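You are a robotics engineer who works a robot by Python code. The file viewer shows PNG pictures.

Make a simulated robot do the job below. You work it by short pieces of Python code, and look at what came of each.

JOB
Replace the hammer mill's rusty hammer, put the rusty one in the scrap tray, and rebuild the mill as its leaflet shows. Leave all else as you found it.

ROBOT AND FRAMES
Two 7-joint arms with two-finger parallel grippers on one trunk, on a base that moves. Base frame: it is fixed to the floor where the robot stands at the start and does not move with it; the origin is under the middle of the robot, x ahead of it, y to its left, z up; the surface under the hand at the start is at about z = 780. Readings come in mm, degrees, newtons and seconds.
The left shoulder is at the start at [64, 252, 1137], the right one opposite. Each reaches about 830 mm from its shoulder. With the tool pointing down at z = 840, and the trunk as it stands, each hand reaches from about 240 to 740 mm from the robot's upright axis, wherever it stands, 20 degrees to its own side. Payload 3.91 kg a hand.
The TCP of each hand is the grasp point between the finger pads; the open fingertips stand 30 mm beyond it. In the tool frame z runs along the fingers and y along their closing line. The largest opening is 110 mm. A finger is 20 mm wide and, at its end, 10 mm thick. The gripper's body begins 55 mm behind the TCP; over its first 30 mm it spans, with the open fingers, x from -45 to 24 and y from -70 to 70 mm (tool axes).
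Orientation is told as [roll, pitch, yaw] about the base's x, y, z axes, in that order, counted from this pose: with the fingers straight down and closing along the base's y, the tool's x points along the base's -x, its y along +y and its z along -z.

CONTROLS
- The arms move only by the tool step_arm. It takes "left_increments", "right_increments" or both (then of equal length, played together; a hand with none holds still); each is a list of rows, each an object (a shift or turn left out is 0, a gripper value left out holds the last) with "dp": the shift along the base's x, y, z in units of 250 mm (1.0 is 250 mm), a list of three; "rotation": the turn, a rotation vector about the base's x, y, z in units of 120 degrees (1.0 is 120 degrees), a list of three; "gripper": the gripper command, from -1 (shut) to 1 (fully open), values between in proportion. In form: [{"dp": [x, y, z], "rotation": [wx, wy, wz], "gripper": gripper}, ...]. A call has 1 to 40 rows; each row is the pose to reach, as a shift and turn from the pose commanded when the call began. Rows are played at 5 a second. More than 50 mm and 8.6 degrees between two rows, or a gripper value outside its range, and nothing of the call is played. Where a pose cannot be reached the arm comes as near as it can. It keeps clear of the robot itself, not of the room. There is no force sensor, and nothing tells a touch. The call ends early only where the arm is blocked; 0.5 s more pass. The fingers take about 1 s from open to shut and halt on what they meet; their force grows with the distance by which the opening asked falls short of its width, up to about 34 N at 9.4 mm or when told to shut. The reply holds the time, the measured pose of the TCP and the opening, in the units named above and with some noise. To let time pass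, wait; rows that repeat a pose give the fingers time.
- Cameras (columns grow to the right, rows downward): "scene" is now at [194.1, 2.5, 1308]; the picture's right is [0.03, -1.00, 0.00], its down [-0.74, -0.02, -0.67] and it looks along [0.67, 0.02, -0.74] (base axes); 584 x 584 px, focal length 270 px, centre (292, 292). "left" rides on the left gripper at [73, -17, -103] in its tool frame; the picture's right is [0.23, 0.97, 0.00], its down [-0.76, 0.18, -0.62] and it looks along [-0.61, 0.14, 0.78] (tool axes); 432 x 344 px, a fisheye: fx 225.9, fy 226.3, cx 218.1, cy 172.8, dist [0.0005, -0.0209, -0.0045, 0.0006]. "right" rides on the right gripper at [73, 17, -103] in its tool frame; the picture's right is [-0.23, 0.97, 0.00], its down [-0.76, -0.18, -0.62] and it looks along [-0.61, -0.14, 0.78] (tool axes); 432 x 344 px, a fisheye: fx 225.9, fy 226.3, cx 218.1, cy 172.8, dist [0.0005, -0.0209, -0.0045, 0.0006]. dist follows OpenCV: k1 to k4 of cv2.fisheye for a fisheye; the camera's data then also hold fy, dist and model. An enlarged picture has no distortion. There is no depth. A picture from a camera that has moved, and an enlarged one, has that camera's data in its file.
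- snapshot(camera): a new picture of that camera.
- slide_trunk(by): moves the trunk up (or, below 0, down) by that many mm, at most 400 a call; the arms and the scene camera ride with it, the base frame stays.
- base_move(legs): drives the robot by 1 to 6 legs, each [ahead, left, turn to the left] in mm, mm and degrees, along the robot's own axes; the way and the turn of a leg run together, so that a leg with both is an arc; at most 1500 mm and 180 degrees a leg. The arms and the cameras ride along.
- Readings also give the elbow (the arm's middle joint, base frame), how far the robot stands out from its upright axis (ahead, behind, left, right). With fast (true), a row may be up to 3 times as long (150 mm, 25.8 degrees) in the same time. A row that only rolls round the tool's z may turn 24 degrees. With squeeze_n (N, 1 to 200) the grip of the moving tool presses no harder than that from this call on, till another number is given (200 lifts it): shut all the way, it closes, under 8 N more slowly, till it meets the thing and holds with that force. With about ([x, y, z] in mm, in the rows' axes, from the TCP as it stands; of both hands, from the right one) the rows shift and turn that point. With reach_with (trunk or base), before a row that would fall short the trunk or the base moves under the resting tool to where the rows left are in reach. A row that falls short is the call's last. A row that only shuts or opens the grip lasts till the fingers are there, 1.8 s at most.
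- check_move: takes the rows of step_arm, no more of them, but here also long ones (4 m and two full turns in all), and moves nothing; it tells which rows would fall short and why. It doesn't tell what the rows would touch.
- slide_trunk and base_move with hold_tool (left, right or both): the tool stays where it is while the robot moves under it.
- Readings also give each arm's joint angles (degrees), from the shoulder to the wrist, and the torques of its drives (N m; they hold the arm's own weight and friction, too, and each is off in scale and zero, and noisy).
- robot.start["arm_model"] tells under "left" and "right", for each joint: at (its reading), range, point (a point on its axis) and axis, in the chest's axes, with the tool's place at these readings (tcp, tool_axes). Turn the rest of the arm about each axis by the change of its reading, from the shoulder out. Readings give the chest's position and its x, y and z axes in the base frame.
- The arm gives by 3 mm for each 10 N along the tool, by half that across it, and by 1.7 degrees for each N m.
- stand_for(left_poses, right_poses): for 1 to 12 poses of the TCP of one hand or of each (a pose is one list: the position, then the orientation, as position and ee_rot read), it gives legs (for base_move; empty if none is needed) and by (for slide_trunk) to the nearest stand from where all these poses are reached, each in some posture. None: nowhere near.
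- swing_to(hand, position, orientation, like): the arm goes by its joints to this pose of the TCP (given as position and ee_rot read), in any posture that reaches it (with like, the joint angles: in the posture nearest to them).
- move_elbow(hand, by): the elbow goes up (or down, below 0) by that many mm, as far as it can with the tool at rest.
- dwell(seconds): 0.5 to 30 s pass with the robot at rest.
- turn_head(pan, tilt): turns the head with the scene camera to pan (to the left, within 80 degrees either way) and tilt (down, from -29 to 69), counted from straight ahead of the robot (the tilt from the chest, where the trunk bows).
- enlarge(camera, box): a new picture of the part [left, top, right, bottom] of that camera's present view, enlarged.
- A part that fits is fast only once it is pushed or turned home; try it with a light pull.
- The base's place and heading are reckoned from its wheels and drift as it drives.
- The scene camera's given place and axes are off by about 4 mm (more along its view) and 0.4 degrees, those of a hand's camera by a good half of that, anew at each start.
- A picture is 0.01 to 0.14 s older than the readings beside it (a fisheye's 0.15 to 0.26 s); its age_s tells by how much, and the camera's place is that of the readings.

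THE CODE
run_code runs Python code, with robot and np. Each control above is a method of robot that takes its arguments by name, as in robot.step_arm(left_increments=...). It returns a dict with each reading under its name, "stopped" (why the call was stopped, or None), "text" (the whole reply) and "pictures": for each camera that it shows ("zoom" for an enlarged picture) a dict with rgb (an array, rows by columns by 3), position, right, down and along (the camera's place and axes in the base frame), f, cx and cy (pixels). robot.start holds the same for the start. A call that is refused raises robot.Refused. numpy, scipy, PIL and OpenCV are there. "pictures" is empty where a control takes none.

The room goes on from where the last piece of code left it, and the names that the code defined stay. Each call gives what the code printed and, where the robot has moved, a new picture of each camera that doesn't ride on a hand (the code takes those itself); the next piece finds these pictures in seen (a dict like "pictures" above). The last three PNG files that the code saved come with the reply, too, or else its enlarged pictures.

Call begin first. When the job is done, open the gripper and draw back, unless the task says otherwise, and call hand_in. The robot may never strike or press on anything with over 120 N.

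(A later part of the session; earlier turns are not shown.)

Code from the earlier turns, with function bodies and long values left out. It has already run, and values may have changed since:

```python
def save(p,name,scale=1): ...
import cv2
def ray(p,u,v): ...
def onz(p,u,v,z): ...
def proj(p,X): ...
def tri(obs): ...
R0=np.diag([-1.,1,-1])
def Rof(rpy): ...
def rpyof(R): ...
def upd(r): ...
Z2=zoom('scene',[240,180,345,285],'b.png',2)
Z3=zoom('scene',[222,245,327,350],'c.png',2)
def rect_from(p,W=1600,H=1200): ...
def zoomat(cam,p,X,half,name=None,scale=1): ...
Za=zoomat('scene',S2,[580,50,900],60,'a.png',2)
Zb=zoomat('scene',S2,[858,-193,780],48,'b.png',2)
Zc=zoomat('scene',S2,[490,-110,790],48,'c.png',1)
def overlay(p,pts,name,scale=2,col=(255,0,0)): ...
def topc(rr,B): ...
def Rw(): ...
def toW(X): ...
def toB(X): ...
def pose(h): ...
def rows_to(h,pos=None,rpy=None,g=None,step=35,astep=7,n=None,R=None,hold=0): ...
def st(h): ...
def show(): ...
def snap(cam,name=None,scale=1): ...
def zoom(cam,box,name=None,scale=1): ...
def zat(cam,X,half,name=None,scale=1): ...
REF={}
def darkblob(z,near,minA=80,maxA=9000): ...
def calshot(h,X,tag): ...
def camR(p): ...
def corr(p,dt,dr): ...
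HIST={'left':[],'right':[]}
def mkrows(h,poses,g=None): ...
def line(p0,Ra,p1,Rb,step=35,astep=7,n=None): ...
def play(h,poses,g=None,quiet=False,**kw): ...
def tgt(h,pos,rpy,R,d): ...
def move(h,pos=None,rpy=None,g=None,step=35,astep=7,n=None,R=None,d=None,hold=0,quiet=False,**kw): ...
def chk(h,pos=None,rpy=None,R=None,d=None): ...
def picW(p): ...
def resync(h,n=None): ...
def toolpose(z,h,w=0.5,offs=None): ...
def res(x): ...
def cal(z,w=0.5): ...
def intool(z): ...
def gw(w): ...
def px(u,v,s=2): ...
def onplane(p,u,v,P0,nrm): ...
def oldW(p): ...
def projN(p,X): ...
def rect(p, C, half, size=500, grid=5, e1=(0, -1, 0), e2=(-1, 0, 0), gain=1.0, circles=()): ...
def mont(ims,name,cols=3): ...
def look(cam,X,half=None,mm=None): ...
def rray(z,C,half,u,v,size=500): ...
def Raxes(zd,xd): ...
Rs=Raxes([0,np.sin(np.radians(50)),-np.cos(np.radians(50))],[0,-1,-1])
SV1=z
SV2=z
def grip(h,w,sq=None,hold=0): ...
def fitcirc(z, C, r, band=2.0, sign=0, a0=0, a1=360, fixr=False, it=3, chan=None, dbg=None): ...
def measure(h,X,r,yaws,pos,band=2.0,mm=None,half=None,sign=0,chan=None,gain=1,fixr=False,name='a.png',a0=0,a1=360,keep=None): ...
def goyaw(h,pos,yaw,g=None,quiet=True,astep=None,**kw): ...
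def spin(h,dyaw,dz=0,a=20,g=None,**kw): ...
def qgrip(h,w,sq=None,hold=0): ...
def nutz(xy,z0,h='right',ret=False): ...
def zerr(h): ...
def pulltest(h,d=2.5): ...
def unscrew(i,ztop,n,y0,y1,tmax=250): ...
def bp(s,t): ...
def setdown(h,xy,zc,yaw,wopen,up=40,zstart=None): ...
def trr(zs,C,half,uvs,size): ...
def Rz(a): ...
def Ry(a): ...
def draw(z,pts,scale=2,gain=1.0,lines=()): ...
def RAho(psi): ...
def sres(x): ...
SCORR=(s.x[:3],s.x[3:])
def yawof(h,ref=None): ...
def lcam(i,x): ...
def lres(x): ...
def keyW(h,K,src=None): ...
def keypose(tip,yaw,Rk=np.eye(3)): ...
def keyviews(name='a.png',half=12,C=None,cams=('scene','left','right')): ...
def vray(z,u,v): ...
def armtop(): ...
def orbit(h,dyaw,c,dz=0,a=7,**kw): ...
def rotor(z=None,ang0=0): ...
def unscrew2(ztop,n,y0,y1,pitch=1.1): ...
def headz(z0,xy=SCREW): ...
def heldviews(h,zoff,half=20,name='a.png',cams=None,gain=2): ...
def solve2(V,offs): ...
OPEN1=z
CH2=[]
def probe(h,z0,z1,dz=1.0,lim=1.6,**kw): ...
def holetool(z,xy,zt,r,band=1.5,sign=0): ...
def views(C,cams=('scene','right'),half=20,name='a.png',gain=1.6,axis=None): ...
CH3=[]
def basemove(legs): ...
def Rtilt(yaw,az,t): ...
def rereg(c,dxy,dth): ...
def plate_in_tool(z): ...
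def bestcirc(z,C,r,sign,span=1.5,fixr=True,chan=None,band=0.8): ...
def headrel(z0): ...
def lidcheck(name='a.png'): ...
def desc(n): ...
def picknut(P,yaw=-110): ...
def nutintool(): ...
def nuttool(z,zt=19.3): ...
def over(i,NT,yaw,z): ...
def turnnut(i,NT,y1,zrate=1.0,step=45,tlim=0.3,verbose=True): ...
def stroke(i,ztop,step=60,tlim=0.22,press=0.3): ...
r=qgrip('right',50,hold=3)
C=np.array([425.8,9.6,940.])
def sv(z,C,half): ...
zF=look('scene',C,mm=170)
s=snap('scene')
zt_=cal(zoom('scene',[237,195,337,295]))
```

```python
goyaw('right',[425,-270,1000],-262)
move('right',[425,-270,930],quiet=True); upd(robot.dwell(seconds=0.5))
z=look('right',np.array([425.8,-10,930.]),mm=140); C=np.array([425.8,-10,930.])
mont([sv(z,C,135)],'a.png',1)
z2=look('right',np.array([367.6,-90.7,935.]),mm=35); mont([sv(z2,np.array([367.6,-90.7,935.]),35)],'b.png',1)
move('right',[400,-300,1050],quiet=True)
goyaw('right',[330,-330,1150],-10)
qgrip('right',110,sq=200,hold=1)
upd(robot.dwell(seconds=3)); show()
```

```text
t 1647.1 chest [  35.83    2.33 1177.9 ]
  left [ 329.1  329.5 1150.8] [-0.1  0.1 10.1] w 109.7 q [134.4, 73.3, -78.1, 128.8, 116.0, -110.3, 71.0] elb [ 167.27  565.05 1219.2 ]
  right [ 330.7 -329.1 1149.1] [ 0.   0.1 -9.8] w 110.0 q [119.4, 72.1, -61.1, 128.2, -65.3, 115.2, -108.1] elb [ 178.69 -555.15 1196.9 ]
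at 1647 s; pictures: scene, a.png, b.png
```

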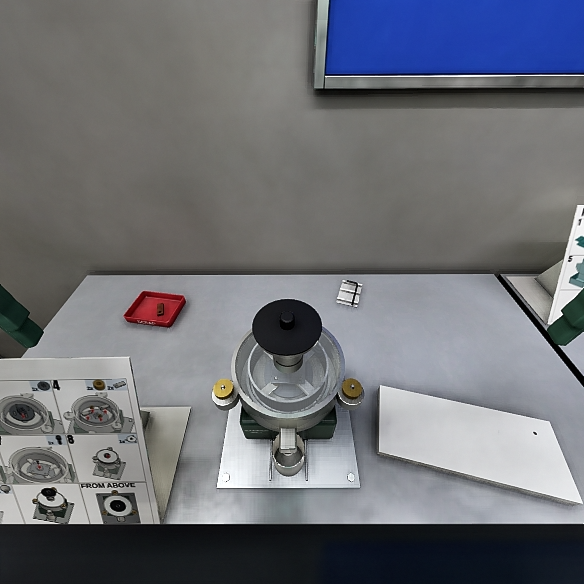

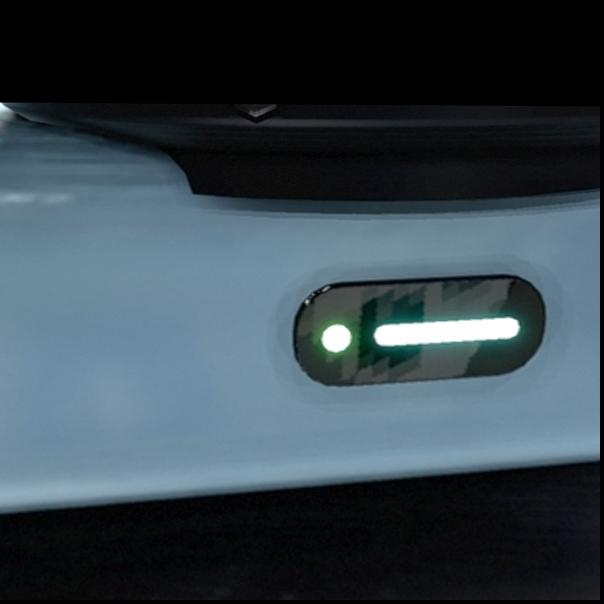

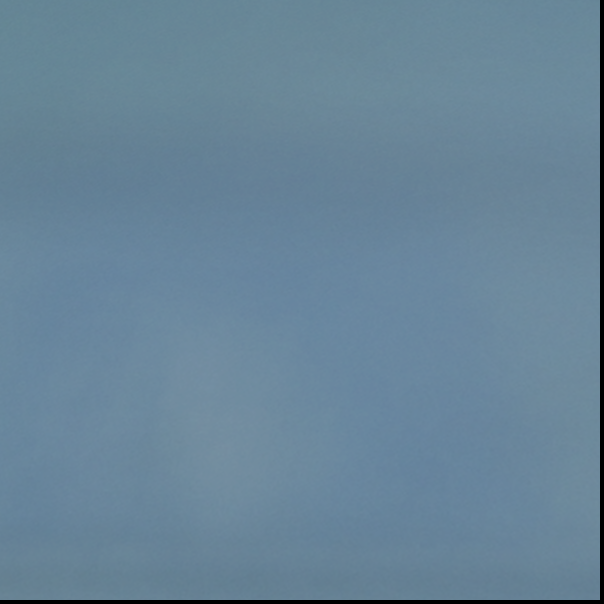

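```python
print(Rs, rpyof(Rs))
goyaw('right',[428,-260,1060],-265)
r=move('right',[428,-230,1030],R=Rs,quiet=True); print(r['bad'])
r=move('right',[428,-190,1010],R=Rs,quiet=True); print(r['bad'])
upd(robot.dwell(seconds=0.5))
C=np.array([425.8,9.6,985.]); zS=look('right',C,mm=130)
C2=np.array([367.6,-90.7,938.]); zS2=look('right',C2,mm=35)
mont([sv(SV1,C,100),sv(SV2,C,100),sv(zS,C,100),sv(zS2,C2,35)],'a.png',2)
r=move('right',[428,-250,1050],R=Rs,quiet=True)
r=move('right',[428,-270,1070],R=Rz(-265)@R0,quiet=True)
goyaw('right',[330,-330,1150],-10)
upd(robot.dwell(seconds=2)); show()
```

```text
[[ 0.   -1.    0.  ]
 [-0.64  0.    0.77]
 [-0.77 -0.   -0.64]] [ -0. -50.  90.]
False
False
t 1670.9 chest [  34.69    1.96 1179.3 ]
  left [ 329.1  329.5 1150.8] [-0.1  0.1 10.1] w 109.7 q [134.2, 73.3, -78.2, 128.8, 115.9, -110.1, 71.0] elb [ 169.19  564.95 1222.2 ]
  right [ 330.2 -329.6 1148.9] [ -0.1  -0.1 -10.1] w 110.0 q [115.8, 71.6, -57.3, 128.3, -65.9, 116.3, -107.2] elb [ 179.99 -559.46 1192.6 ]
at 1671 s; pictures: scene, a.png
```

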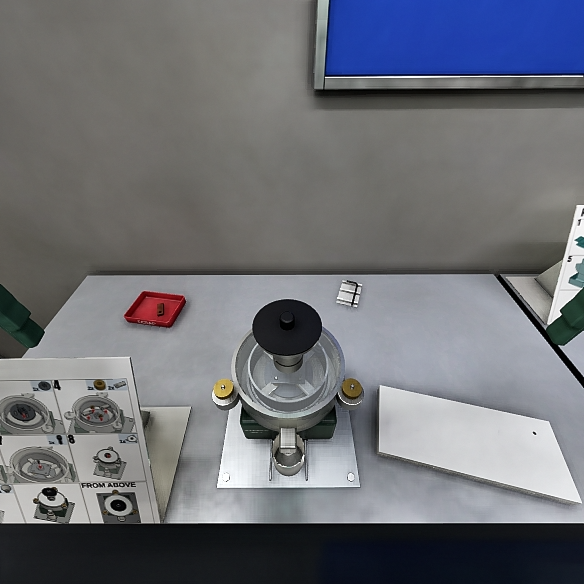

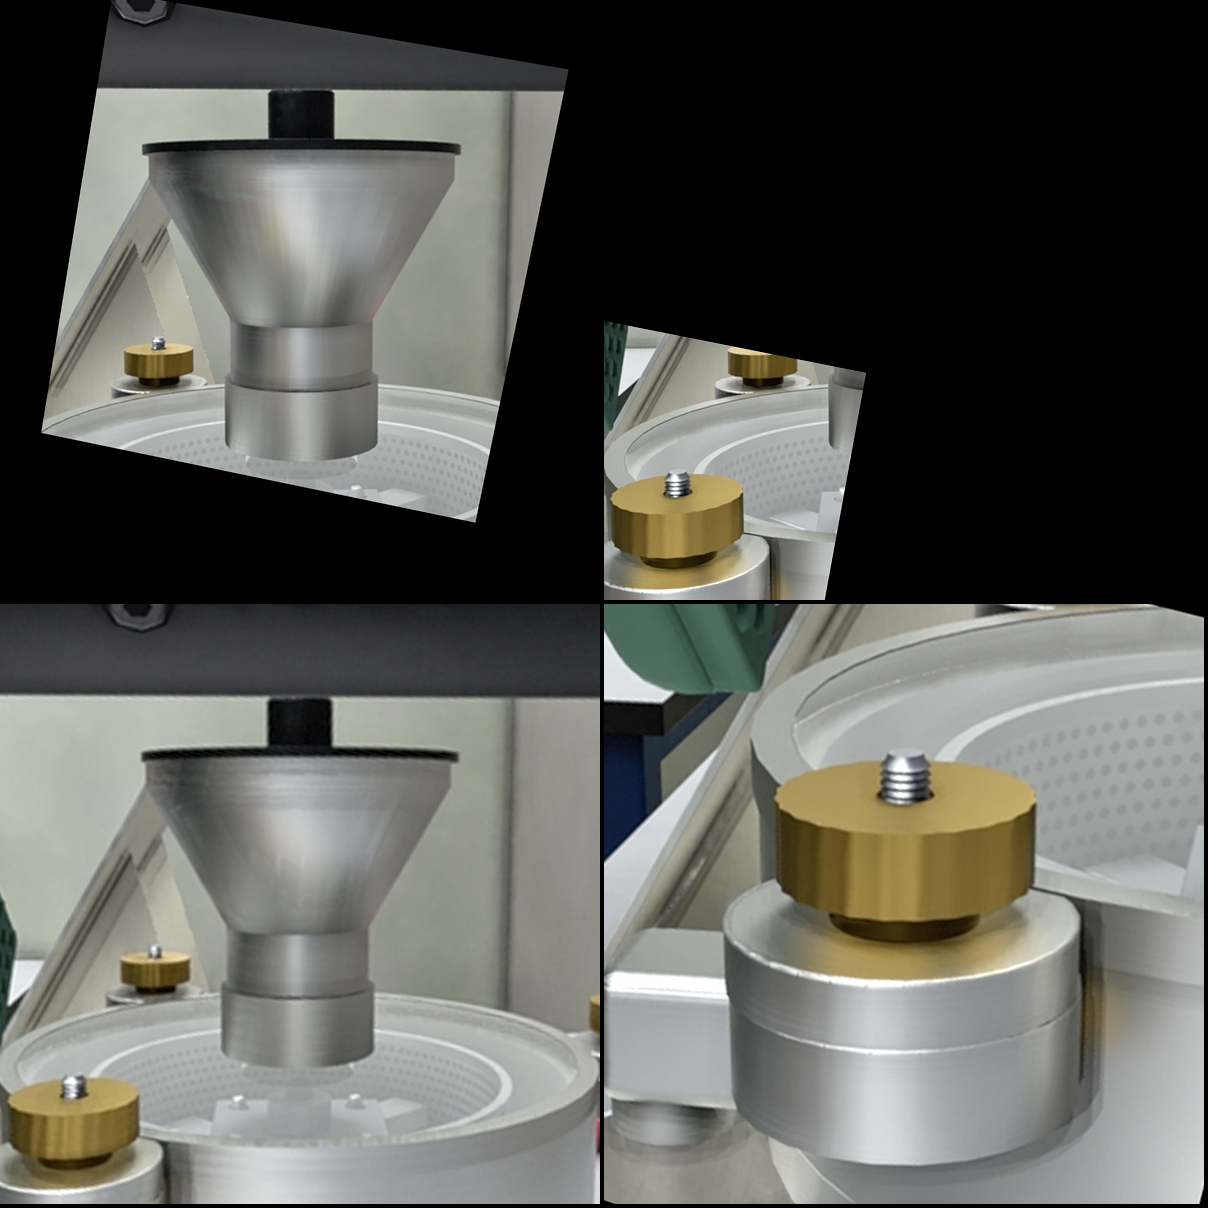

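Request:
hand_in()

```text
Handed in.
```

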